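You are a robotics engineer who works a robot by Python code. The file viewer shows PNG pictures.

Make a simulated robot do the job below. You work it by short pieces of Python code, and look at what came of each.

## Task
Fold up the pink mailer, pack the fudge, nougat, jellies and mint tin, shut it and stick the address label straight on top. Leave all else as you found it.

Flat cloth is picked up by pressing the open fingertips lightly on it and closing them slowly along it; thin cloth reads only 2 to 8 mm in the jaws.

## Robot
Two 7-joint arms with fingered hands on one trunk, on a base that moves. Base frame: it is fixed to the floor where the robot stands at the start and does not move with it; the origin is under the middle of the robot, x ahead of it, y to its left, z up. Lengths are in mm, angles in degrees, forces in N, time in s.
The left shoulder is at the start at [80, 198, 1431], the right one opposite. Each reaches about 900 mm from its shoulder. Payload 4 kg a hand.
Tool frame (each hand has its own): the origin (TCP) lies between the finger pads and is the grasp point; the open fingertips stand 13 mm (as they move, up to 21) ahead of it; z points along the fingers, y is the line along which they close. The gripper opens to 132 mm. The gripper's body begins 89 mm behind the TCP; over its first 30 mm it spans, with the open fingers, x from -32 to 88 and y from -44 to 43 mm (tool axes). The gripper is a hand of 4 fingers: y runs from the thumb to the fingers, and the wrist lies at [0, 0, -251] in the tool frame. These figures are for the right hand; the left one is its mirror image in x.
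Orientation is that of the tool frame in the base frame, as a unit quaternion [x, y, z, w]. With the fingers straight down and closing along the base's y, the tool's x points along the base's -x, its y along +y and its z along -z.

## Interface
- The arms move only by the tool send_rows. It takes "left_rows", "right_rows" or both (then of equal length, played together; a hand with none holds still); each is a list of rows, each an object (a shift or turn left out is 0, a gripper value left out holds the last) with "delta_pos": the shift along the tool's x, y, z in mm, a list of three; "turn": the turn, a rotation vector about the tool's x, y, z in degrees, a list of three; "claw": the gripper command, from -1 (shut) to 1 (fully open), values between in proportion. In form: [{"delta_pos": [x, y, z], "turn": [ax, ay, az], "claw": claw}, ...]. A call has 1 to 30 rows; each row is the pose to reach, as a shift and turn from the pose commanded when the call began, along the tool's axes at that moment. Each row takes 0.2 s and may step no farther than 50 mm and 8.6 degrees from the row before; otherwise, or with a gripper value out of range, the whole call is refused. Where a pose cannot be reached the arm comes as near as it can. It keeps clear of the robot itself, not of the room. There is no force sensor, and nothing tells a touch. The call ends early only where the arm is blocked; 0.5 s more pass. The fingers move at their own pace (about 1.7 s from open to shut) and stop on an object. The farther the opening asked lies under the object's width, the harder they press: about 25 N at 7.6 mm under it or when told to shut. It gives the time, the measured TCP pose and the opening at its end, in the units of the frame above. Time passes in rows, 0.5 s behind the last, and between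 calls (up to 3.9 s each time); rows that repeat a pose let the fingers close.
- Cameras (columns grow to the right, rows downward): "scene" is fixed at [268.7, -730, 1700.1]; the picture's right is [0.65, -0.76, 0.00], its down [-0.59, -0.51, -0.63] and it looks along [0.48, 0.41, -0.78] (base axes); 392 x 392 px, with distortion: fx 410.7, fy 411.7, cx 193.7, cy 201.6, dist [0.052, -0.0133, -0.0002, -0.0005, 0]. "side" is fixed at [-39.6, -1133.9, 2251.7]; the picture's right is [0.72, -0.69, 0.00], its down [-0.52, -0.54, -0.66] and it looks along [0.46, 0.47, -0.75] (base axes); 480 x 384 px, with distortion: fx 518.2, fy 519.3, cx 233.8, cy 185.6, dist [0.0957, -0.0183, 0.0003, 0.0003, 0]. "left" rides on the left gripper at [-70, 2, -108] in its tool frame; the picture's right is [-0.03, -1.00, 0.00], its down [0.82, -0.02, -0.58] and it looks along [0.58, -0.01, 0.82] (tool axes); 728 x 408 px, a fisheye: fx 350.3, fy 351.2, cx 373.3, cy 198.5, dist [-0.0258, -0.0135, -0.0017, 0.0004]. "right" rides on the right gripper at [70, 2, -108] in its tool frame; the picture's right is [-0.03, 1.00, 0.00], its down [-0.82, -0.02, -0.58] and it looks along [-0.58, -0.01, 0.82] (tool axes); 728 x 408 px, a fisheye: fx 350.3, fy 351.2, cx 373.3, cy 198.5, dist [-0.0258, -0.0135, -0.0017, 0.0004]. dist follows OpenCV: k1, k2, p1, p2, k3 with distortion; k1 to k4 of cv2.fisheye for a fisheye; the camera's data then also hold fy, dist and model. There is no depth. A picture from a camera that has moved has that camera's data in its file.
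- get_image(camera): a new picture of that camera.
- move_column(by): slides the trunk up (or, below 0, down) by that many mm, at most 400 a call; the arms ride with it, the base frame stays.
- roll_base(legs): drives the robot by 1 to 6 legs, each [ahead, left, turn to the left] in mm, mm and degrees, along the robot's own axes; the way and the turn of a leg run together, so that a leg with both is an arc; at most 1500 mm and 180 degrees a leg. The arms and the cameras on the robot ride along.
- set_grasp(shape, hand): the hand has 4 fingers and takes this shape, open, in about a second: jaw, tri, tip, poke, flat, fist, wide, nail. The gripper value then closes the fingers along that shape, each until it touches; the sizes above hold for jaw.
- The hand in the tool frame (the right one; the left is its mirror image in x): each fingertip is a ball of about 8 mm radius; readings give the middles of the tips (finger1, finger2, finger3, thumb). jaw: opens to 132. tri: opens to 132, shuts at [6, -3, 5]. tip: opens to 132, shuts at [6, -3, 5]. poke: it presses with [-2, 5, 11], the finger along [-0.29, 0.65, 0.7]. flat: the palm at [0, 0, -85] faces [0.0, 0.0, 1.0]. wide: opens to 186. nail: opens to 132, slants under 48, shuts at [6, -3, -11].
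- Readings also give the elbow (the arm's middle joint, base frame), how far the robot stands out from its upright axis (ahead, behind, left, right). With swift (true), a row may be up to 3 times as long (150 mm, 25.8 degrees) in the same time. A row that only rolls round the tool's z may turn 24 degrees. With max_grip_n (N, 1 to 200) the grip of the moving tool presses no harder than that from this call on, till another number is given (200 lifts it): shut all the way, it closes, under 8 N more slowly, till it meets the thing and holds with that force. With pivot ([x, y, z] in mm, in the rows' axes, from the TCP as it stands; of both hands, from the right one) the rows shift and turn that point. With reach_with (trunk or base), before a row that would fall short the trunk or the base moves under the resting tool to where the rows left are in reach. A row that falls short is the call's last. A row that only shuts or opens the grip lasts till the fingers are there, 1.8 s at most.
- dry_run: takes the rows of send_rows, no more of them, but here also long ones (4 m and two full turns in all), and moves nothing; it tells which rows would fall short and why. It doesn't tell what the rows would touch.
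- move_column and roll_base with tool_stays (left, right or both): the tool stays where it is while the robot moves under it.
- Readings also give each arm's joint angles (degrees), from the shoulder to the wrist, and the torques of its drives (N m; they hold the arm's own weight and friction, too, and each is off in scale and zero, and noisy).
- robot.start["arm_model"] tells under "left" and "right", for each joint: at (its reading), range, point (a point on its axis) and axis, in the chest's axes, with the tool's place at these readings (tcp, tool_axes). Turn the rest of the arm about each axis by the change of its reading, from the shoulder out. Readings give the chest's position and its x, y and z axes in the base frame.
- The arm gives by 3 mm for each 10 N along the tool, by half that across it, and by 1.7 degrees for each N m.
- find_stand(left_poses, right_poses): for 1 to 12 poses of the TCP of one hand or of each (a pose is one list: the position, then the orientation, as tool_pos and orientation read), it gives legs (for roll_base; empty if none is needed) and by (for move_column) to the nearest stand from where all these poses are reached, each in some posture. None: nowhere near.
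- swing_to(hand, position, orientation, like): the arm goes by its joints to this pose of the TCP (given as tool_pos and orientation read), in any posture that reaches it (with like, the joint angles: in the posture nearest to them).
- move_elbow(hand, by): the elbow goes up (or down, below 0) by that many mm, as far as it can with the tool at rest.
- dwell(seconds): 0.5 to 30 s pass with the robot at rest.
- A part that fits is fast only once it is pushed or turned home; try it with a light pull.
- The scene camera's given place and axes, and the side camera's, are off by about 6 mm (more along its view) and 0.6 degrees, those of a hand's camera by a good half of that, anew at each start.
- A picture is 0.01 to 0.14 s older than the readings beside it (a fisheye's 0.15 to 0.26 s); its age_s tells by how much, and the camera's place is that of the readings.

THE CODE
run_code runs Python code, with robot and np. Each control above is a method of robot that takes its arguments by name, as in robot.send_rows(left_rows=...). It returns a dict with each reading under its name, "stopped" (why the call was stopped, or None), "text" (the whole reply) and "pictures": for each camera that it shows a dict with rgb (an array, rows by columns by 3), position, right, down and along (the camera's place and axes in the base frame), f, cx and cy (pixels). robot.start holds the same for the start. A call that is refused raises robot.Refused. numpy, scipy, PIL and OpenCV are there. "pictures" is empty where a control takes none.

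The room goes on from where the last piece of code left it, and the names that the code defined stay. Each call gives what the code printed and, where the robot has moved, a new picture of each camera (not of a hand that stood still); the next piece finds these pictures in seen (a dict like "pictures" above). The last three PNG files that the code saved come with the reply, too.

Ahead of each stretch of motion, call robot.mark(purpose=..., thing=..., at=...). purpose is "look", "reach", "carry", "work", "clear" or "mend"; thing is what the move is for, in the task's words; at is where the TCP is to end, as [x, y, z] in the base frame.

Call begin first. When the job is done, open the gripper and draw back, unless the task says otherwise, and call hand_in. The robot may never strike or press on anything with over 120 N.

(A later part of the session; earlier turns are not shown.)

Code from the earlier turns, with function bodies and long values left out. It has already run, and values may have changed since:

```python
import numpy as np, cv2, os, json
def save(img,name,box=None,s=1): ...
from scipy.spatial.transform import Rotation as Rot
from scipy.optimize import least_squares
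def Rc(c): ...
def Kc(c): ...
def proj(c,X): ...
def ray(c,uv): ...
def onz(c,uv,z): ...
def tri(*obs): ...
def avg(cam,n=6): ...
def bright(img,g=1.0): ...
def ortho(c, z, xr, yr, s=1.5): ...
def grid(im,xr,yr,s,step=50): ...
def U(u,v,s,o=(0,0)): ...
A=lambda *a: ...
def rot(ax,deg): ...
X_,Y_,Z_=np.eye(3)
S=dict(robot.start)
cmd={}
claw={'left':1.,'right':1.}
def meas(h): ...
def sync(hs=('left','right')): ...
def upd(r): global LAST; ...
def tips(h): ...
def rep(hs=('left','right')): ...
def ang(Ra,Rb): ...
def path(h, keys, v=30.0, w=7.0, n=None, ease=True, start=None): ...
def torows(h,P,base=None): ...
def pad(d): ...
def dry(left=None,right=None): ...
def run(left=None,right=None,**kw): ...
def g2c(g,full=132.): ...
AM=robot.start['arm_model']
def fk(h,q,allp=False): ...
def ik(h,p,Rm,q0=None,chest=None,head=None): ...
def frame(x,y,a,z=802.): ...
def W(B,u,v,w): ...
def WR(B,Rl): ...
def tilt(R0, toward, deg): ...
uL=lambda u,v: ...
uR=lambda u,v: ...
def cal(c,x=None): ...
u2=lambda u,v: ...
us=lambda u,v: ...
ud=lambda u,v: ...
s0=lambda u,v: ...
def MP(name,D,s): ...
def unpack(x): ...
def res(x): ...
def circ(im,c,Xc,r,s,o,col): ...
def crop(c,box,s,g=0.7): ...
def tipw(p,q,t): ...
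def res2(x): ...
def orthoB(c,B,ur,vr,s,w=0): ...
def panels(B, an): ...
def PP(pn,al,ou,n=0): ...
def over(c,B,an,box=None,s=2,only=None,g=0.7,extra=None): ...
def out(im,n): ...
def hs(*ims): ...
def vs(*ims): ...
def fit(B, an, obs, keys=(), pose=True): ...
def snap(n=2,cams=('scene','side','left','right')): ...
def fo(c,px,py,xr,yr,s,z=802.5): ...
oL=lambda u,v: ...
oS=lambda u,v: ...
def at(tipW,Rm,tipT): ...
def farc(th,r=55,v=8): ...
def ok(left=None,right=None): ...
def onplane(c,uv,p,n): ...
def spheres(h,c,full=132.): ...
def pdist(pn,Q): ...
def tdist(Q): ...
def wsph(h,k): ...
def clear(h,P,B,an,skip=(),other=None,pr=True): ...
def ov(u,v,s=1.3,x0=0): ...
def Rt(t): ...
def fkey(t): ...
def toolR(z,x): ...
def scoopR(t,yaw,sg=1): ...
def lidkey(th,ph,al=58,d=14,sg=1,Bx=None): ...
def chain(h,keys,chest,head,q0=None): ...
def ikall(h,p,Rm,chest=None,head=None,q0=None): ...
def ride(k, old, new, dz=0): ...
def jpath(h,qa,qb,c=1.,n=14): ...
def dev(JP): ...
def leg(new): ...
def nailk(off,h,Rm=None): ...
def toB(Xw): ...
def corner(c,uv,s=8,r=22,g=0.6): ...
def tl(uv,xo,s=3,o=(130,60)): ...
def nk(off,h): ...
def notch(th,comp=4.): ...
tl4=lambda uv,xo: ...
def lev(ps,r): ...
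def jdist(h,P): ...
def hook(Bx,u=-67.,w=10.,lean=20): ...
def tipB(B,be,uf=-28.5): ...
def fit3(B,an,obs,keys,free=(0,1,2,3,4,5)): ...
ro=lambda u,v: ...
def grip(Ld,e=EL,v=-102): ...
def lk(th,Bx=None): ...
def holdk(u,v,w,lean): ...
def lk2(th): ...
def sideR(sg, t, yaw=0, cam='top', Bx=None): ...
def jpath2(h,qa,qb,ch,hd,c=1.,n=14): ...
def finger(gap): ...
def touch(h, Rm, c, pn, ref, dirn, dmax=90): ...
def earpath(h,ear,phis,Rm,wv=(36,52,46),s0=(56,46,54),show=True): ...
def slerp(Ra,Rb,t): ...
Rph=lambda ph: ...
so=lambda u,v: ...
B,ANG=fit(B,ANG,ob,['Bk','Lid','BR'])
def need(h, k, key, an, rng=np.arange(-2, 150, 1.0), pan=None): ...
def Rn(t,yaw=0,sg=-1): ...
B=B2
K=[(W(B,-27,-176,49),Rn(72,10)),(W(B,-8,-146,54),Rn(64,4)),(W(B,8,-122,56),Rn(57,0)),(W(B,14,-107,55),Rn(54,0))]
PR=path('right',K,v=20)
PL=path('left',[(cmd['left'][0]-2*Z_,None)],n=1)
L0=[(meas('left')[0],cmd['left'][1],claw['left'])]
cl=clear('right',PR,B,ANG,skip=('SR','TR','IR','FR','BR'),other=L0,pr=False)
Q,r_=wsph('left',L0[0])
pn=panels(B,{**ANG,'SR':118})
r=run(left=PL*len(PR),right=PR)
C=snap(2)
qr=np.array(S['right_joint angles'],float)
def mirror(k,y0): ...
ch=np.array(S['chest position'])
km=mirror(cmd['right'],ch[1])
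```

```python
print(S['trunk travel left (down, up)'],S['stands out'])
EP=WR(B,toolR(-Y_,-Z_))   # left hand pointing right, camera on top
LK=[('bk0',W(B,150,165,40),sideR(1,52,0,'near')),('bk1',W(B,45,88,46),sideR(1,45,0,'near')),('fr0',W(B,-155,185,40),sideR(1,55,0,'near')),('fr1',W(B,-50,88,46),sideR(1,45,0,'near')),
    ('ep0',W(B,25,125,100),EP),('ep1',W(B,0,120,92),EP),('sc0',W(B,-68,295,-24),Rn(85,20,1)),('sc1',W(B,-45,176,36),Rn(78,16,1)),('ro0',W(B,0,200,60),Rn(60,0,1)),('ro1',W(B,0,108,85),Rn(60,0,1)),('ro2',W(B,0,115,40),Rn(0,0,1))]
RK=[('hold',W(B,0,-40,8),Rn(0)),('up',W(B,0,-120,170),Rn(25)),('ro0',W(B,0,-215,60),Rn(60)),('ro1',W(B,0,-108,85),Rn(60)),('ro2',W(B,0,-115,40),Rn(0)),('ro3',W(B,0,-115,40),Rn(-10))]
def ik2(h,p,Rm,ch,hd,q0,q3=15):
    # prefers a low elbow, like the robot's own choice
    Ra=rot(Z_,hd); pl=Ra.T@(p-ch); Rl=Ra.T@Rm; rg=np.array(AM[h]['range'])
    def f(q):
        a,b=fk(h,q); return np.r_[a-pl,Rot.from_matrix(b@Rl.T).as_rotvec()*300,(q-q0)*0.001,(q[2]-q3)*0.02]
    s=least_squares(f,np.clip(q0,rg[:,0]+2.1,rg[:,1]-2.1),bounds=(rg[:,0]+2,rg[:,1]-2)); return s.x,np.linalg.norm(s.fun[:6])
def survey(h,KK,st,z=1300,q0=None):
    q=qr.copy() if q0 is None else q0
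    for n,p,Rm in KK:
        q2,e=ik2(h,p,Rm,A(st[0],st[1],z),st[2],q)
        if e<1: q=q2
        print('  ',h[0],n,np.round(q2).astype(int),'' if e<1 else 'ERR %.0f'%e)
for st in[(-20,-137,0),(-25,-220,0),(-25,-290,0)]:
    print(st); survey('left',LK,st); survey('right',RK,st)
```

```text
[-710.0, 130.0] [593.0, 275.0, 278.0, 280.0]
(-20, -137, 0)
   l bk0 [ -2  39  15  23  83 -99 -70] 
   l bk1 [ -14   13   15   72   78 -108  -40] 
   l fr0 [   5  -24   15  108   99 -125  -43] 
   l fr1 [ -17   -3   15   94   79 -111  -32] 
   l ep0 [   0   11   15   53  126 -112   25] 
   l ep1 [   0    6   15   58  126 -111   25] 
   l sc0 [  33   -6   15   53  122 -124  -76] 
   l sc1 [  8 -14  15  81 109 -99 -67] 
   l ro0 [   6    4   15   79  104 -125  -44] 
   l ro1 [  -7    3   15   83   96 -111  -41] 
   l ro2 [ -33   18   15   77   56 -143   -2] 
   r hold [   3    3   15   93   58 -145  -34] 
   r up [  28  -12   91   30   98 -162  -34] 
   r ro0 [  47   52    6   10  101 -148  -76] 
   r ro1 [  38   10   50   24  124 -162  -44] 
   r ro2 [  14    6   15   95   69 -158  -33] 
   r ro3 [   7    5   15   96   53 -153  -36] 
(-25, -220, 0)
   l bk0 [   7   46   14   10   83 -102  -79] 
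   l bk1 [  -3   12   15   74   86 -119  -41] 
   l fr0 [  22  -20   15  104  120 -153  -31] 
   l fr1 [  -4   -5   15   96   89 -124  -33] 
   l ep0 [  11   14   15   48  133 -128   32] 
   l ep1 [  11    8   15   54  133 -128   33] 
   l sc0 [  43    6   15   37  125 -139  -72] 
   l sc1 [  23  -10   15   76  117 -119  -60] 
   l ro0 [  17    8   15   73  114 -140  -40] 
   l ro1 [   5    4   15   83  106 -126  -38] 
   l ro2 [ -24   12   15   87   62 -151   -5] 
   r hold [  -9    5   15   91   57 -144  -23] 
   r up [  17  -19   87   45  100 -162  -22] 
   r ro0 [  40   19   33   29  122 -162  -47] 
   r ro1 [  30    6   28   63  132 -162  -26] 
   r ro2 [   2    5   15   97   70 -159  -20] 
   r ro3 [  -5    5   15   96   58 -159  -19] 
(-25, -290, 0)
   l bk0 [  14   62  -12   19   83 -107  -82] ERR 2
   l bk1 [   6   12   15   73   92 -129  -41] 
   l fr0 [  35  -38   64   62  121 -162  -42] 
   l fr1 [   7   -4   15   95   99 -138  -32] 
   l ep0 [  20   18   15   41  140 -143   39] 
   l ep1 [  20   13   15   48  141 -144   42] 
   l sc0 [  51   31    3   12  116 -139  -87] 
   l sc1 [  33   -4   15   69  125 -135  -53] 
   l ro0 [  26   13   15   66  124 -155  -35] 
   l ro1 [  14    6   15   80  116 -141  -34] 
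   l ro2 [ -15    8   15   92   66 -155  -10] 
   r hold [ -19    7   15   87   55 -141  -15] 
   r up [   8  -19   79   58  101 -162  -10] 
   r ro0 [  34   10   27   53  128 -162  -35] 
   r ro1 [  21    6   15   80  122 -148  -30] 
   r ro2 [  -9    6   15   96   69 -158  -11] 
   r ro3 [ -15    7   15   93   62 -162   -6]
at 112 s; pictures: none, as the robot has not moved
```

```python
def Rq(t,p=0,sg=-1,Bx=None):
    R0=sideR(sg,t,0,'near',Bx); z=R0[:,2]; eu=(Bx or B)[1][:,0]
    return rot(np.cross(z,eu),p)@R0
print(Rq(60,20)[:,2],Rq(60,20,1)[:,2],Rq(60,20)[:,1])
def keysR(p): return [('hold',W(B,0,-40,8),Rq(0)),('up',W(B,0,-120,170),Rq(15,p)),('up2',W(B,0,-240,130),Rq(40,p)),('ro0',W(B,0,-215,60),Rq(60,p)),('ro1',W(B,0,-108,85),Rq(60,p)),('ro15',W(B,0,-95,68),Rq(30,p)),('ro2',W(B,0,-115,40),Rq(0,p/2)),('ro3',W(B,0,-115,40),Rq(-10,p/2))]
def keysL(p): return [('bk0',W(B,150,165,40),Rq(52,p,1)),('bk1',W(B,45,88,46),Rq(45,p,1)),('fr0',W(B,-155,185,40),Rq(55,0,1)),('fr0p',W(B,-155,185,40),Rq(55,p,1)),('fr1',W(B,-50,88,46),Rq(45,0,1))]+LK[4:8]+[('ro0',W(B,0,215,60),Rq(60,p,1)),('ro1',W(B,0,108,85),Rq(60,p,1)),('ro2',W(B,0,115,40),Rq(0,p,1))]
for st,z in[((-25,-240,0),1300),((-25,-265,0),1300),((-25,-250,0),1260)]:
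    print(st,z); survey('left',keysL(15),st,z); survey('right',keysR(22),st,z)
```

```text
[ 0.4  0.8 -0.5] [ 0.3 -0.8 -0.5] [0.  0.5 0.9]
(-25, -240, 0) 1300
   l bk0 [  10   22   15   52   84 -100  -67] 
   l bk1 [  -2    0   15   89   75 -103  -48] 
   l fr0 [  26  -21   20   99  127 -162  -26] 
   l fr0p [  32  -29   15  110  108 -136  -52] 
   l fr1 [  -1   -5   15   96   92 -128  -33] 
   l ep0 [  14   15   15   47  135 -132   34] 
   l ep1 [  14    9   15   53  135 -133   35] 
   l sc0 [  46   10   15   32  124 -141  -73] 
   l sc1 [  26   -8   15   74  119 -123  -58] 
   l ro0 [  24   -2   15   84  107 -127  -51] 
   l ro1 [   8   -7   15   95   95 -110  -48] 
   l ro2 [ -25    0   15  101   40 -129  -22] 
   r hold [ -12    5   15   90   56 -143  -20] 
   r up [  10   -5   26  119   92 -162  -11] 
   r up2 [  42    6   15   99  119 -157  -29] 
   r ro0 [  45    5   15   75  116 -139  -53] 
   r ro1 [  32   -6   15   94  108 -125  -50] 
   r ro15 [  16  -10   15  111   74 -120  -48] 
   r ro2 [  -2   -3   15  106   51 -137  -35] 
   r ro3 [  -9   -2   15  105   40 -138  -33] 
(-25, -265, 0) 1300
   l bk0 [  12   23   15   50   85 -103  -68] 
   l bk1 [   2    0   15   89   78 -106  -49] 
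   l fr0 [  31  -33   48   78  124 -162  -35] 
   l fr0p [  38  -26   15  108  114 -145  -48] 
   l fr1 [   3   -5   15   96   95 -133  -33] 
   l ep0 [  17   16   15   44  137 -137   37] 
   l ep1 [  17   11   15   51  138 -138   39] 
   l sc0 [  48   17   15   21  122 -142  -78] 
   l sc1 [  30   -6   15   72  122 -129  -56] 
   l ro0 [  28    0   15   82  110 -131  -50] 
   l ro1 [  12   -6   15   95   99 -114  -47] 
   l ro2 [ -21   -1   15  103   41 -129  -26] 
   r hold [ -15    6   15   89   56 -142  -17] 
   r up [   5   -3   21  122   90 -162   -7] 
   r up2 [  39    3   15  102  115 -154  -30] 
   r ro0 [  42    2   15   79  114 -136  -53] 
   r ro1 [  28   -9   15   96  104 -120  -51] 
   r ro15 [  11  -11   15  112   71 -117  -46] 
   r ro2 [  -6   -3   15  106   50 -137  -32] 
   r ro3 [ -13   -2   15  104   40 -139  -29] 
(-25, -250, 0) 1260
   l bk0 [  11   22   15   59   87 -108  -58] 
   l bk1 [   0    1   15   95   80 -111  -40] 
   l fr0 [  28  -42   61   77  126 -162  -30] 
   l fr0p [  35  -27   15  117  119 -148  -37] 
   l fr1 [   1   -3   15  102  101 -139  -21] 
   l ep0 [  15   13   15   57  139 -135   45] 
   l ep1 [  15    8   15   63  139 -136   46] 
   l sc0 [  47    5   15   48  136 -151  -54] 
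   l sc1 [  28   -9   15   83  124 -129  -48] 
   l ro0 [  26    0   15   90  113 -134  -40] 
   l ro1 [  10   -5   15  101  100 -117  -38] 
   l ro2 [ -23    2   15  107   50 -142  -15] 
   r hold [ -13    8   15   95   72 -161   -4] 
   r up [   8  -18   54  103   91 -162  -10] 
   r up2 [  41   -4   37   89  124 -162  -21] 
   r ro0 [  44    4   15   84  122 -144  -41] 
   r ro1 [  30   -6   15  101  111 -128  -40] 
   r ro15 [  14   -8   15  117   80 -130  -36] 
   r ro2 [  -3    0   15  111   63 -153  -21] 
   r ro3 [ -10    1   15  109   52 -154  -20]
at 112 s; pictures: none, as the robot has not moved
```

```python
NEW=(-25.,-250.,0.); OLD=tuple(S['robot x, y, heading']); chN=A(NEW[0],NEW[1],1300.)
ql=np.array(S['left_joint angles'],float)
tg=(W(B,60,235,130),Rq(50,12,1)); qT,e=ik2('left',tg[0],tg[1],chN,0,qr); print(np.round(qT),e)
for qi in ([10,-20,20,112,122,30,-110],[8,-12,20,105,120,45,-115],[5,-5,25,100,122,60,-120],[5,-8,25,105,122,75,-125],[5,-5,28,98,124,90,-130]):
    qi=np.array(qi,float); J=jpath2('left',qi,qT,chN,0,-1); J0=jpath('left',ql,qi,-1)
    print(qi,'dev',dev(J),'start',np.round(toB(J[0][0])),np.round(J[0][1][:,2],1),'minz',round(min(k[0][2] for k in J)),'maxx',round(max(k[0][0] for k in J)),'old',np.round(toB(J0[-1][0])))
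    print('  ',[tuple(np.round(k[0]).astype(int).tolist()) for k in J[::2]])
```

```text
[  21.   13.   15.   84.  109. -141.  -32.] 3.081540552887041e-05
[  10.  -20.   20.  112.  122.   30. -110.] dev (199, 537) start [ 80. 435. 274.] [0.9 0.5 0.1] minz 932 maxx 594 old [ 84. 166. 275.]
   [(542, 120, 1076), (577, 70, 1143), (593, -2, 1175), (592, -74, 1167), (578, -127, 1120), (556, -142, 1047), (530, -111, 967)]
[   8.  -12.   20.  105.  120.   45. -115.] dev (225, 600) start [110. 455. 240.] [ 0.8  0.6 -0.1] minz 932 maxx 629 old [114. 187. 241.]
   [(572, 140, 1042), (612, 100, 1127), (629, 29, 1178), (625, -52, 1181), (604, -115, 1138), (572, -140, 1061), (535, -112, 972)]
[   5.   -5.   25.  100.  122.   60. -120.] dev (243, 665) start [146. 444. 260.] [ 0.8  0.6 -0.2] minz 932 maxx 652 old [149. 176. 261.]
   [(608, 128, 1061), (640, 111, 1158), (652, 48, 1221), (646, -36, 1230), (623, -108, 1181), (586, -140, 1089), (541, -114, 981)]
[   5.   -8.   25.  105.  122.   75. -125.] dev (272, 722) start [106. 444. 220.] [ 0.7  0.6 -0.4] minz 932 maxx 641 old [109. 176. 221.]
   [(567, 129, 1022), (613, 135, 1130), (637, 80, 1212), (640, -9, 1237), (623, -94, 1195), (589, -137, 1100), (542, -116, 985)]
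[   5.   -5.   28.   98.  124.   90. -130.] dev (303, 792) start [107. 428. 168.] [ 0.6  0.5 -0.6] minz 932 maxx 660 old [110. 160. 169.]
   [(568, 113, 970), (624, 151, 1084), (655, 114, 1188), (660, 25, 1236), (640, -73, 1208), (600, -131, 1114), (546, -116, 990)]
at 112 s; pictures: none, as the robot has not moved
```

```python
tg=(W(B,85,215,125),Rq(53,15,1)); qT,e=ik2('left',tg[0],tg[1],chN,0,qr); print(np.round(qT),e)
for qi in ([10,-20,20,112,122,30,-110],[6,-22,18,112,120,25,-105],[2,-20,18,108,118,25,-105],[0,-20,18,104,118,20,-100]):
    qi=np.array(qi,float); J=jpath2('left',qi,qT,chN,0,-1); J0=jpath('left',ql,qi,-1)
    print(qi,'dev',dev(J),'start',np.round(toB(J[0][0])),np.round(J[0][1][:,2],1),'minz',round(min(k[0][2] for k in J)),'old',np.round(toB(J0[-1][0])),dev(J0))
qi=np.array([2,-20,18,108,118,25,-105.]); J0=jpath('left',ql,qi,-1,n=8)
for k in J0: print(np.round(toB(k[0])),np.round(k[1][:,2],2))
an={**ANG,'SR':58,'FR':72,'BR':72,'IR':0,'Bk':48,'F':58}
clear('left',J0,B,an); clear('left',jpath2('left',qi,qT,chN,0,-1),B,an)
```

```text
[  19.   14.   15.   80.  102. -128.  -40.] 1.7336447170985297e-05
[  10.  -20.   20.  112.  122.   30. -110.] dev (180, 509) start [ 80. 435. 274.] [0.9 0.5 0.1] minz 927 old [ 84. 166. 275.] (101, 387)
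[   6.  -22.   18.  112.  120.   25. -105.] dev (169, 458) start [ 84. 389. 253.] [0.9 0.4 0.1] minz 927 old [ 88. 121. 254.] (108, 369)
[   2.  -20.   18.  108.  118.   25. -105.] dev (168, 436) start [106. 358. 236.] [0.9 0.3 0.1] minz 927 old [109.  90. 237.] (108, 356)
[   0.  -20.   18.  104.  118.   20. -100.] dev (161, 402) start [116. 326. 210.] [1.  0.2 0. ] minz 927 old [120.  58. 211.] (113, 348)
[18. 15. 15.] [ 0.  0. -1.]
[35. 66. 13.] [ 0.1  0.2 -1. ]
[ 55. 108.  28.] [ 0.3  0.4 -0.9]
[ 75. 137.  57.] [ 0.5  0.5 -0.7]
[ 93. 151.  97.] [ 0.6  0.6 -0.5]
[107. 147. 144.] [ 0.8  0.6 -0.3]
[113. 126. 192.] [ 0.9  0.5 -0.1]
[109.  90. 237.] [0.9 0.3 0.1]
left base:2 base:-4 base:7 BL:17 DL:32 DL:57 DL:87 F:100
left FL:132 FL:135 FL:139 FL:145 FL:153 DL:158 DL:148 DL:136 DL:122 DL:107 DL:92 DL:77 DL:67 DL:76
at 112 s; pictures: none, as the robot has not moved
```

```python
survey('right',[('a',W(B,0,-40,155),Rq(0,0)),('b',W(B,0,-40,155),Rq(0,25)),('c',W(B,0,-40,155),Rq(-15,25)),('d',W(B,0,-40,80),Rq(0,12)),('e',W(B,0,-40,8),Rq(0,0))],NEW)
top=(W(B,0,-40,158),Rq(0,25)); topO=ride(top,OLD,NEW); print(toB(topO[0]))
PR=path('right',[(W(B,8,-185,64),Rq(52,3)),(W(B,2,-245,92),Rq(36,12)),topO],v=30)
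KL=[(W(B,20,20,65),slerp(J0[0][1],J0[2][1],0.6) if False else J0[1][1]),(W(B,55,50,150),J0[4][1]),(J0[-1][0],J0[-1][1])]
PL=path('left',KL,v=30,w=8)
hold=(cmd['left'][0],cmd['left'][1],-1.)
PL=[hold]*2+PL
print(len(PR),len(PL)); print(ok(left=PL,right=PR))
clear('left',PL,B,an,other=PR); clear('right',PR,B,an)
for q,e,pts in chain('left',[(k[0],k[1]) for k in PL],None,None)[::3]: print(np.round(q),round(e,1))
```

```text
r a [ -13  -16   80   53   72 -162   -3] 
   r b [ -18    0   15  124   55 -153  -11] 
   r c [ -28    2   15  118   43 -159  -10] 
   r d [ -16    2   15  108   58 -150  -13] 
   r e [ -13    6   15   90   56 -143  -19] 
[   6.4 -308.8  158. ]
13 18
every row is in reach
left base:-7 base:-7 base:-1 base:17 base:41 base:59 base:74 Bk:83 Lid:87 Lid:91 Lid:96 Lid:102 Lid:107 Lid:112 Lid:116 F:109 F:102 F:100
right IR:-16 SR:-9 IR:-10 IR:-4 IR:11 IR:25 IR:37 IR:50 IR:62 IR:74 IR:82 IR:87 IR:88
[   3.   -1.   32.   75.  130.  135. -144.] 0.0
[   0.   -4.   36.   78.  123.  137. -145.] 0.0
[  -8.  -13.   40.   91.  111.  128. -141.] 0.0
[ -15.  -18.   35.  100.  107.  105. -129.] 0.0
[ -13.  -22.   28.  107.  108.   75. -117.] 0.0
[  -2.  -23.   22.  108.  115.   36. -107.] 0.0
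at 112 s; pictures: scene, side
```

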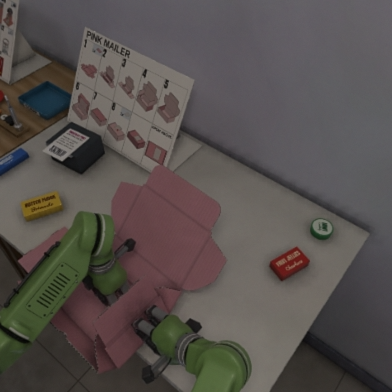

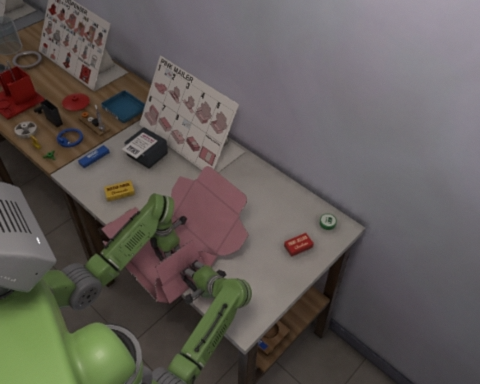

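```python
robot.mark(purpose='clear',thing='pink mailer',at=[float(x) for x in PR[-1][0]])
PL=[hold]+PL
r=run(left=PL,right=PR); print(r); rep()
ANG.update(an)
C=snap(2)
out(hs(over(C['scene'],B,ANG,(0,150,260,392),s=3),over(C['side'],B,ANG,(90,160,290,344),s=3)),'a.png')
out(over(C['right'],B,ANG,s=1.3),'b.png')
```

```text
True
left p [ 563.4 -225.4 1037. ] err [ 1.3  0.1 -1.5] rot err [-0.   0.1  0.1] gap 0.1 jaw q [   2.   -22.8   22.7  106.2  117.9   25.1 -104.8] tq [0.82, 5.03, 5.9, 4.65, -0.18, -0.57, 0.11]
   tips(tool) [[-18.0, 2.7, 5.1], [17.8, 5.5, 4.8], [17.9, -5.4, 5.1], [-18.5, -4.8, 4.2]]
right p [ 449.5 -622.4  958.2] err [ 0.1 -1.2 -1.6] rot err [ 0.3  0.2 -0.4] gap 0.1 jaw q [ -18.1  -14.    39.   110.1   48.9 -144.6  -17.4] tq [0.68, 7.15, 8.89, 6.17, 0.01, 0.14, -0.07]
   tips(tool) [[17.7, 4.6, 4.3], [-18.1, 4.1, 4.6], [-18.2, -5.6, 4.2], [18.7, -4.8, 4.1]]
clock 116.4 base [-25.8, -521.4, 0.3] chest [-24.2, -519.9, 1296.1]
at 116 s; pictures: scene, right, left, side, a.png, b.png
```

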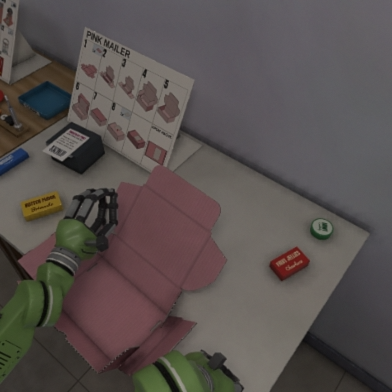

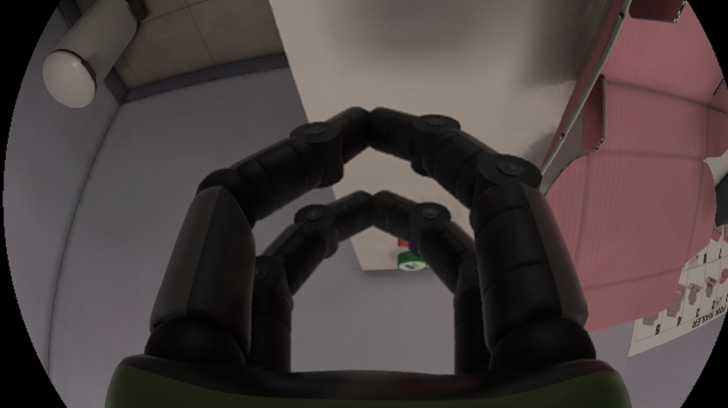

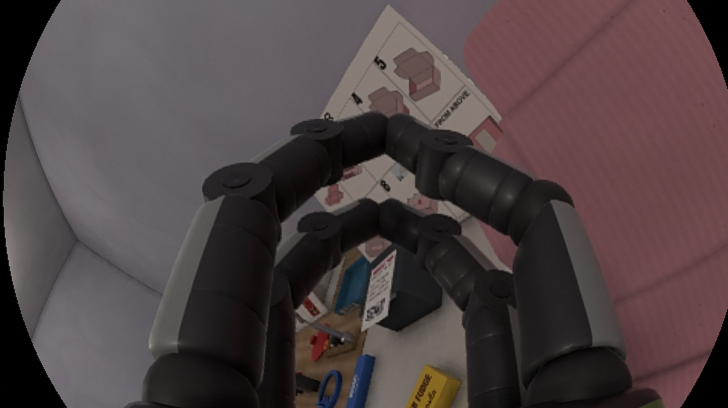

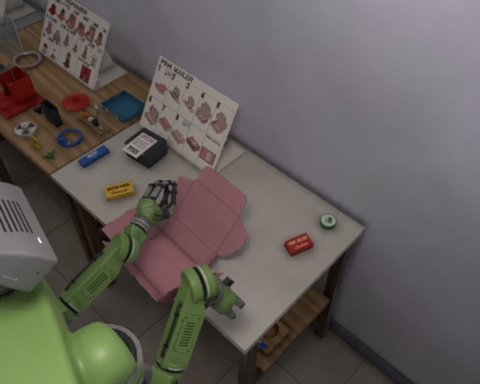

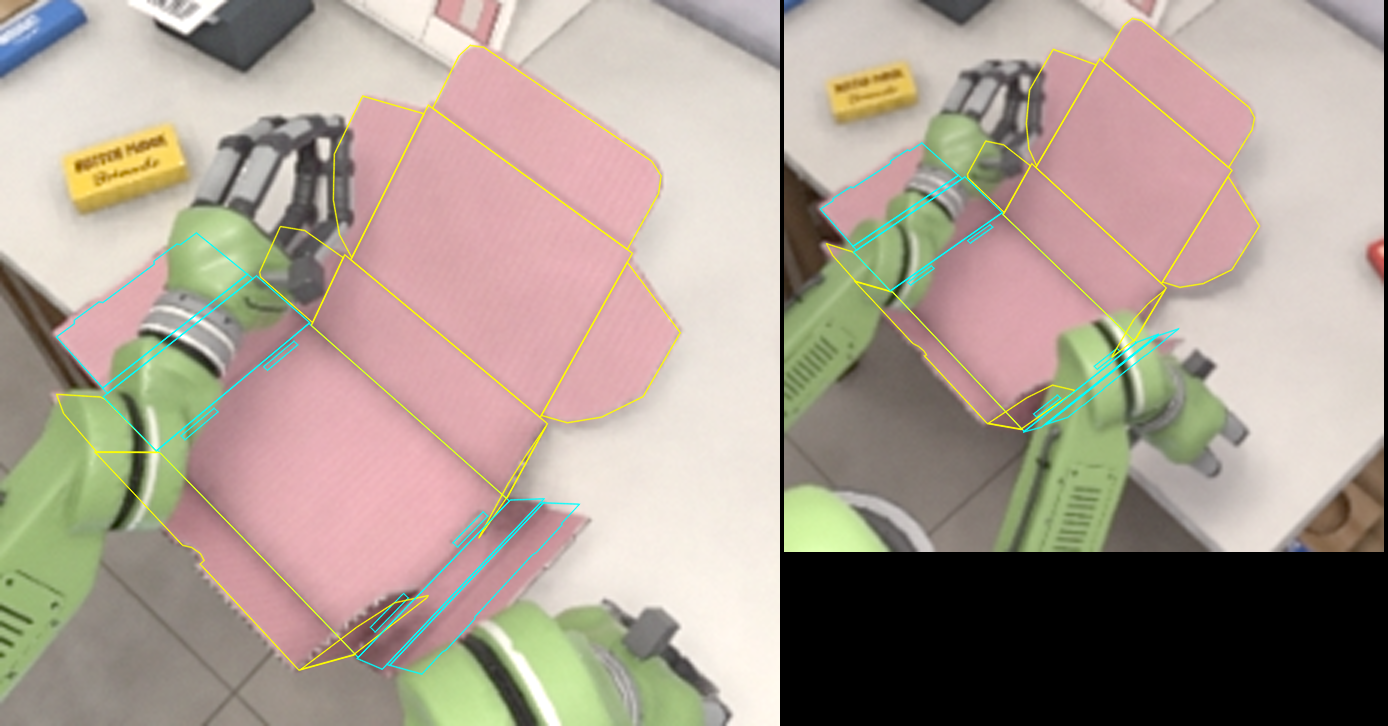

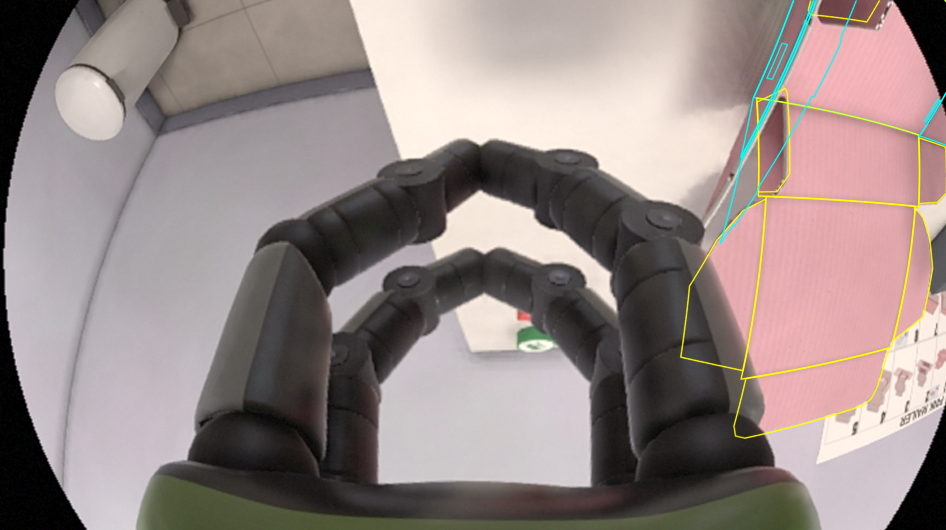

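```python
ANG.update(SR=53,IR=0,F=59)
robot.mark(purpose='reach',thing="pink mailer's floor panel",at=[float(x) for x in top[0]])
lg=leg(NEW); print(lg)
r=upd(robot.roll_base(legs=[lg])); print(r['stopped']); sync(('left','right')); rep()
chN=np.array(S['chest position']); hd=S['robot x, y, heading'][2]
qT,e=ik2('left',tg[0],tg[1],chN,hd,qr); ql=np.array(S['left_joint angles'],float)
J=jpath('left',ql,qT,-1); print(np.round(qT),dev(J))
clear('left',J,B,ANG,other=[(cmd['right'][0],cmd['right'][1],-1)])
print(toB(cmd['right'][0]))
```

```text
[1.5, 271.4, -0.3]
None
left p [ 566.3   43.3 1038.9] err [0. 0. 0.] rot err [0. 0. 0.] gap 0.1 jaw q [   1.9  -22.8   22.7  106.3  117.7   25.2 -104.8] tq [1.38, 4.44, 5.74, 4.35, 0.0, -0.65, 0.06]
   tips(tool) [[-18.0, 2.7, 5.1], [17.8, 5.5, 4.8], [17.9, -5.4, 5.1], [-18.5, -4.8, 4.2]]
right p [ 449.4 -352.9  959.3] err [0. 0. 0.] rot err [0. 0. 0.] gap 0.1 jaw q [ -18.2  -14.1   39.2  110.1   49.  -144.8  -17.2] tq [0.52, 7.44, 9.07, 6.03, 0.01, 0.09, -0.06]
   tips(tool) [[17.7, 4.6, 4.3], [-18.1, 4.1, 4.6], [-18.2, -5.6, 4.2], [18.7, -4.8, 4.1]]
clock 118.5 base [-24.3, -245.8, -0.4] chest [-23.1, -246.8, 1297.1]
[  19.   13.   15.   82.  103. -129.  -39.] (169, 438)
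left FL:135 FL:137 FL:141 FL:147 FL:155 DL:161 DL:151 DL:139 DL:124 DL:110 DL:94 DL:79 DL:68 DL:78
[ -0.2 -40.6 157.5]
at 119 s; pictures: scene, right, left, side
```

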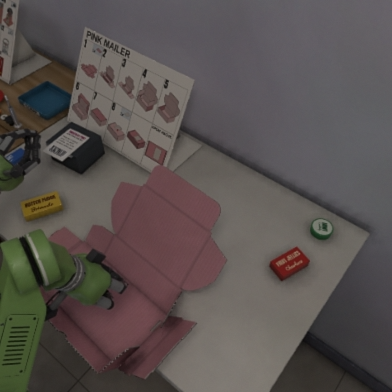

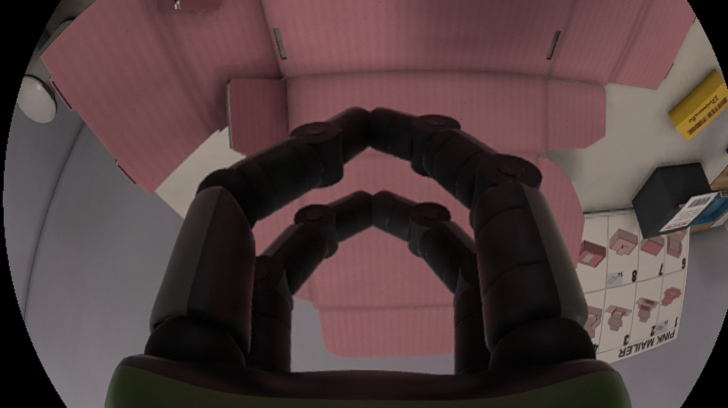

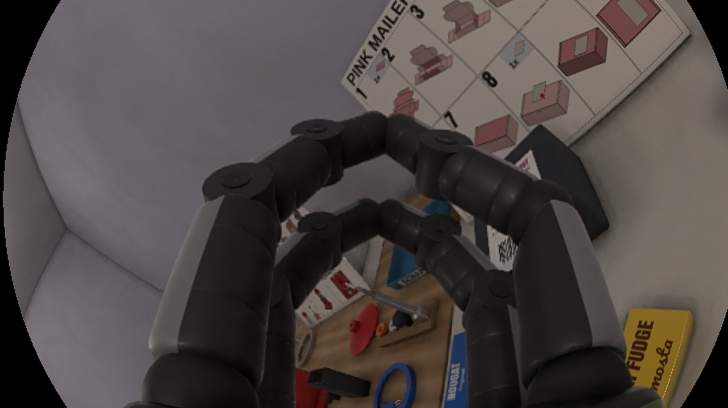

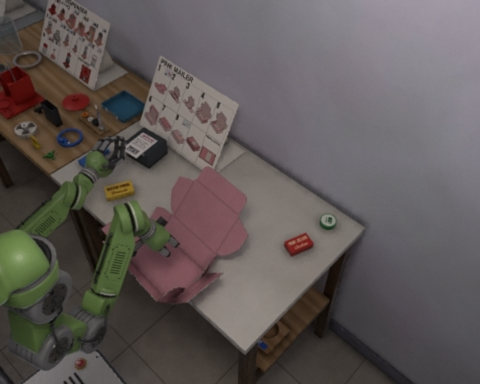

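```python
C3=snap(3)
robot.mark(purpose='reach',thing="pink mailer's left back ear",at=[float(x) for x in tg[0]])
r=upd(robot.swing_to(hand='left',position=[float(x) for x in tg[0]],orientation=[float(x) for x in Rot.from_matrix(tg[1]).as_quat()],like=[float(x) for x in qT])); print(r['stopped']); sync(('left',)); rep()
C=snap(2)
out(hs(over(C['scene'],B,ANG,(0,150,260,392),s=3),over(C['side'],B,ANG,(90,160,290,344),s=3)),'a.png')
out(over(C['right'],B,ANG,s=1.3),'b.png')
out(over(C['left'],B,ANG,s=1.3),'c.png')
```

```text
None
left p [540.3 -99.6 926.6] err [0. 0. 0.] rot err [0. 0. 0.] gap 0.1 jaw q [  18.9    6.1   29.9   72.4  101.5 -127.3  -41.6] tq [1.3, 11.18, 7.26, 3.73, 1.04, 0.59, 0.12]
   tips(tool) [[-18.0, 2.7, 5.1], [17.8, 5.5, 4.8], [17.9, -5.4, 5.1], [-18.5, -4.8, 4.2]]
right p [ 450.1 -350.1  959.6] err [0.7 2.8 0.3] rot err [-0.1 -0.1 -0. ] gap 0.1 jaw q [ -18.2  -15.6   42.1  108.6   48.7 -144.4  -17.4] tq [0.68, 7.03, 9.12, 6.1, 0.07, 0.15, -0.08]
   tips(tool) [[17.7, 4.6, 4.3], [-18.1, 4.1, 4.6], [-18.2, -5.6, 4.2], [18.7, -4.8, 4.1]]
clock 122.1 base [-24.3, -245.5, -0.4] chest [-22.6, -244.2, 1293.3]
at 122 s; pictures: scene, left, side, a.png, b.png, c.png
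```

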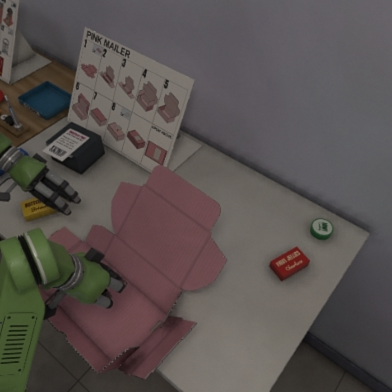

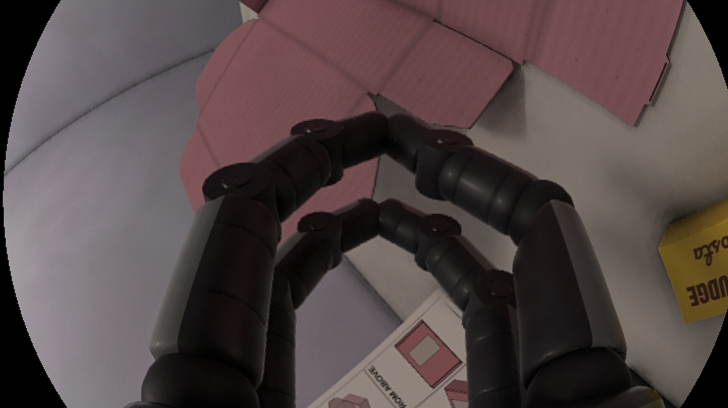

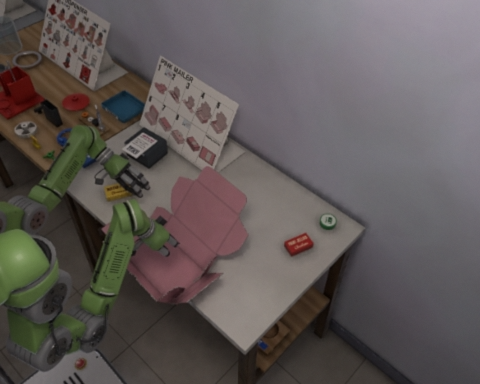

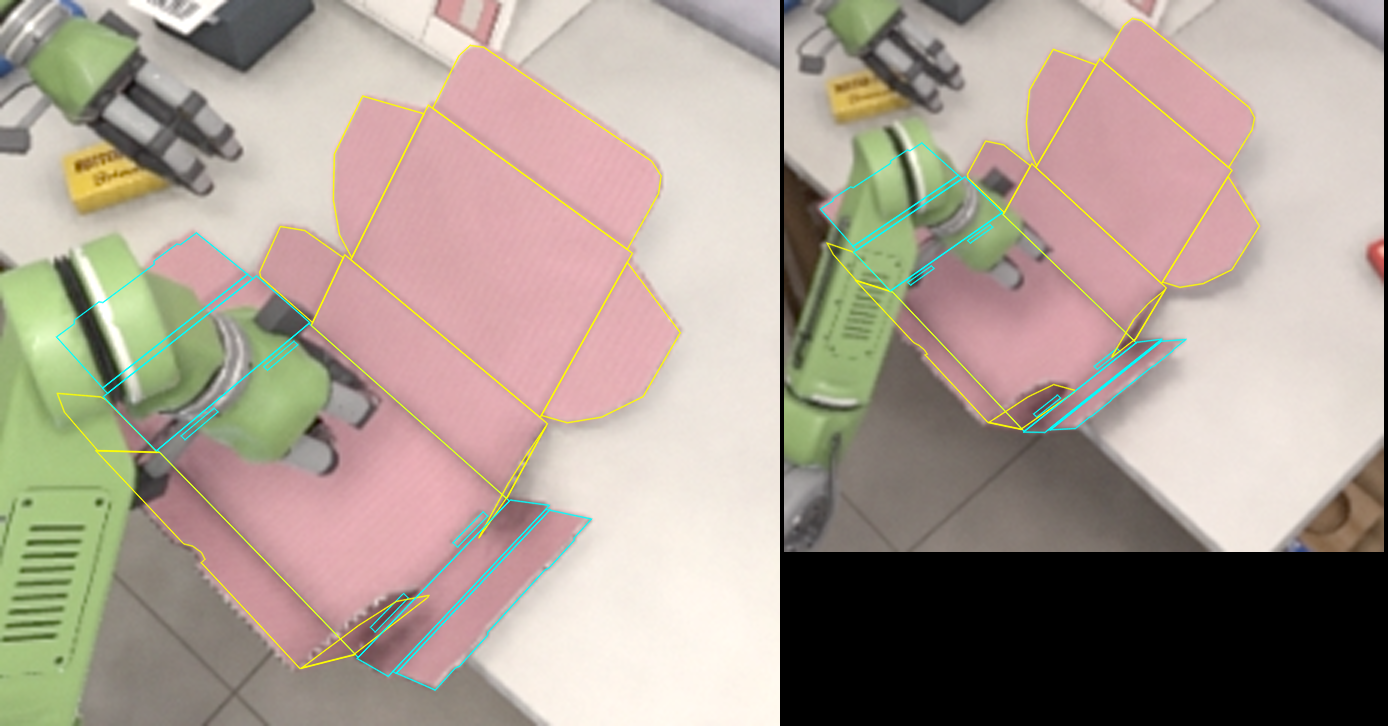

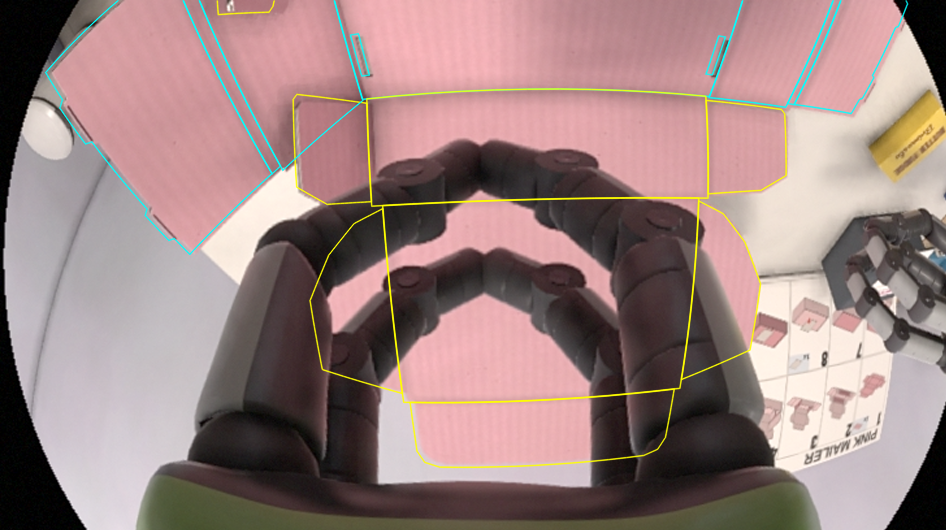

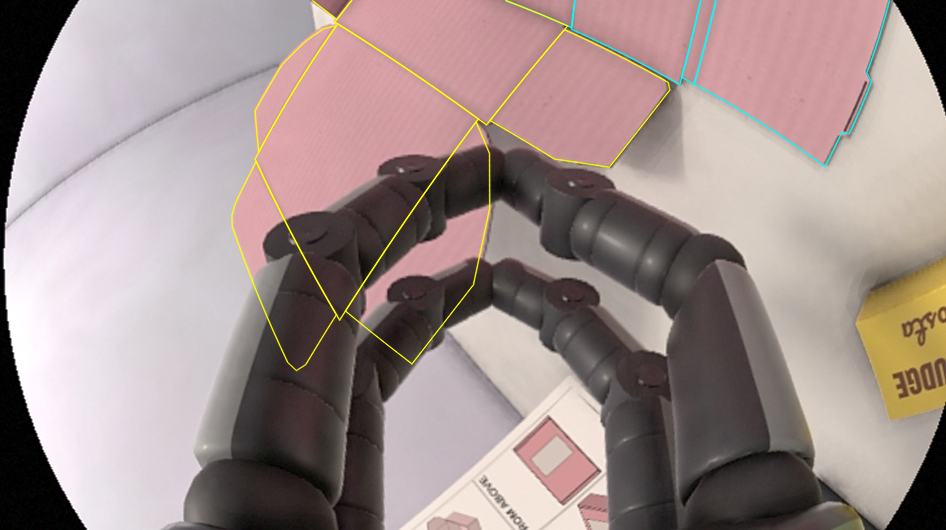

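```python
phis=[-8,5,20,40,60,80,100,120,135,150]
def RphL(p): return lambda ph: Rq(np.interp(ph,[0,100],[55,45]),p,1)
KB=earpath('left','BL',phis,RphL(5))
for k in KB: print(np.round(toB(k[0])),end=' ')
print()
ANG2={**ANG,'BL':70}
KF=earpath('left','FL',phis,RphL(8))
for k in KF: print(np.round(toB(k[0])),end=' ')
print()
survey('left',[(str(i),k[0],k[1]) for i,k in enumerate(KB[::3]+KF[::3])],(-23,-245,-0.4),1295)
```

```text
BL -8(74, 45)DL:5 5(68, 54)DL:17 20(61, 66)table:24 40(46, 77)SL:25 60(30, 73)SL:28 80(17, 61)SL:32 100(39, 36)Bk:25 120(34, 39)Bk:24 135(34, 43)Bk:22 150(27, 34)Bk:18
[153. 164.  36.] [144. 175.  37.] [126. 184.  40.] [ 96. 183.  43.] [ 72. 166.  47.] [ 62. 146.  50.] [ 57. 127.  51.] [ 52. 113.  49.] [ 52. 100.  47.] [57. 87. 46.] 
FL -8(68, 49)F:38 5(62, 56)SL:37 20(59, 65)SL:28 40(52, 73)SL:27 60(29, 65)SL:28 80(26, 65)F:26 100(39, 34)F:25 120(33, 40)F:26 135(31, 46)F:26 150(33, 52)F:21
[-143.  165.   36.] [-131.  174.   37.] [-113.  180.   40.] [-87. 177.  43.] [-67. 164.  47.] [-56. 144.  50.] [-49. 130.  51.] [-42. 115.  49.] [-41. 101.  47.] [-46.  86.  46.] 
   l 0 [  11   37   15   25   88 -106  -74] 
   l 1 [  13   20   15   58   93 -122  -54] 
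   l 2 [   5   10   15   78   89 -123  -42] 
   l 3 [   0    9   15   78   84 -117  -43] 
   l 4 [  26  -24   15  107  110 -140  -44] 
   l 5 [  21  -14   15  103  106 -138  -41] 
   l 6 [   8  -10   15  104   92 -127  -38] 
   l 7 [   0  -11   15  103   84 -117  -39]
at 122 s; pictures: none, as the robot has not moved
```

```python
sync(('right',))
HOLD=(W(B,2,-40,8),Rq(0,0))
PRh=path('right',[(W(B,2,-40,70),Rq(0,8)),(W(B,2,-40,24),Rq(0,0))],v=25)+[(W(B,2,-40,15),Rq(0,0),-1.),(HOLD[0],HOLD[1],-1.)]
PLa=path('left',[(W(B,135,222,72),Rq(55,9,1)),(W(B,162,203,42),Rq(55,5,1)),(W(B,158,174,36),Rq(55,5,1))],v=22,ease=True)
PLb=path('left',KB[1:],v=20,start=PLa[-1])
print(len(PRh),len(PLa),len(PLb))
clear('left',PLa,B,ANG,other=PRh); clear('right',PRh,B,ANG)
clear('left',PLb,B,ANG,skip=('BL',),other=PRh[-1:])
back=[(W(B,52,115,50),Rq(45,5,1)),(W(B,52,160,55),Rq(46,5,1)),(W(B,30,195,62),Rq(48,6,1)),(W(B,-50,212,62),Rq(52,8,1)),(W(B,-118,212,50),Rq(55,8,1)),(W(B,-147,192,40),Rq(55,8,1)),(W(B,-146,174,36),Rq(55,8,1))]
PLc=path('left',back,v=32,start=PLb[-1]); PLd=path('left',KF[1:],v=20,start=PLc[-1])
clear('left',PLc,B,ANG2,other=PRh[-1:]); clear('left',PLd,B,ANG2,skip=('FL',),other=PRh[-1:])
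print(len(PLc),len(PLd))
print(ok(left=PLa+PLb,right=PRh))
```

```text
9 9 11
left DL:72 DL:60 BL:46 BL:35 BL:28 BL:24 BL:21 BL:14 BL:10
right FR:104 FR:91 FR:79 base:63 base:40 base:19 base:11 base:2 base:-5
left DL:14 DL:18 table:24 SL:25 SL:26 SL:29 Bk:31 Bk:25 Bk:23 Bk:20 Bk:18
left BL:-10 BL:-10 BL:-8 BL:10 BL:37 IL:43 IL:43 FL:27 FL:11 FL:12 FL:13 FL:11 FL:10
left SL:45 SL:35 SL:27 SL:27 SL:29 SL:29 F:26 F:26 F:26 F:23 F:21
13 11
every row is in reach
at 122 s; pictures: scene, side
```

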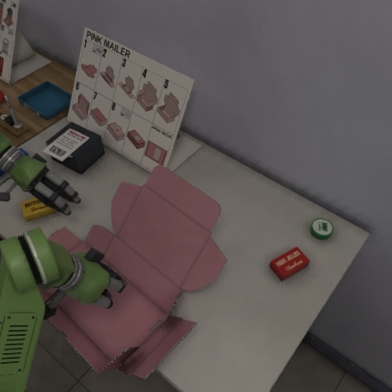

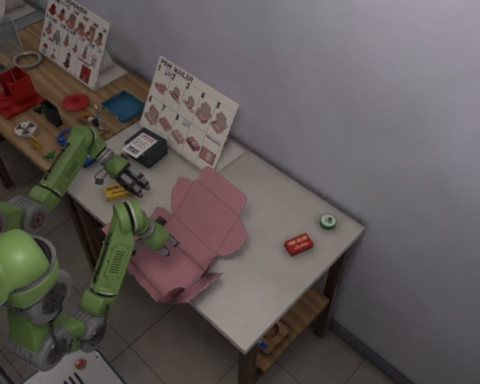

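```python
robot.mark(purpose='work',thing="pink mailer's left back ear",at=[float(x) for x in PLb[-1][0]])
r=run(left=PLa+PLb+PLc[:6],right=PRh); print(r); rep()
ANG['BL']=70
C=snap(2)
out(hs(over(C['scene'],B,ANG,(0,150,260,392),s=3),over(C['side'],B,ANG,(90,160,290,344),s=3)),'a.png')
out(over(C['right'],B,ANG,s=1.3),'b.png')
out(over(C['left'],B,ANG,s=1.3),'c.png')
```

```text
True
left p [ 460.9 -108.7  864.5] err [ 0.5 -0.7  0.7] rot err [0.2 0.1 0. ] gap 0.1 jaw q [  19.    -5.5   33.7   74.3  102.1 -135.6  -42.4] tq [0.5, 8.94, 6.82, 3.62, 0.94, 0.42, 0.13]
   tips(tool) [[-18.0, 2.7, 5.1], [17.8, 5.5, 4.8], [17.9, -5.4, 5.1], [-18.5, -4.8, 4.2]]
right p [ 453.2 -352.3  815.6] err [1.6 0.1 5.8] rot err [-0.1 -0.2 -0.2] gap 0.1 jaw q [ -12.9   -2.9   33.5   78.9   54.4 -140.8  -21.3] tq [0.51, 4.02, 4.29, 2.69, 0.23, 0.4, -0.09]
   tips(tool) [[17.7, 4.6, 4.3], [-18.1, 4.1, 4.6], [-17.5, -5.4, 4.0], [18.7, -4.8, 4.1]]
clock 127.9 base [-24.3, -245.6, -0.4] chest [-25.3, -244.6, 1294.7]
at 128 s; pictures: scene, right, left, side, a.png, b.png, c.png
```

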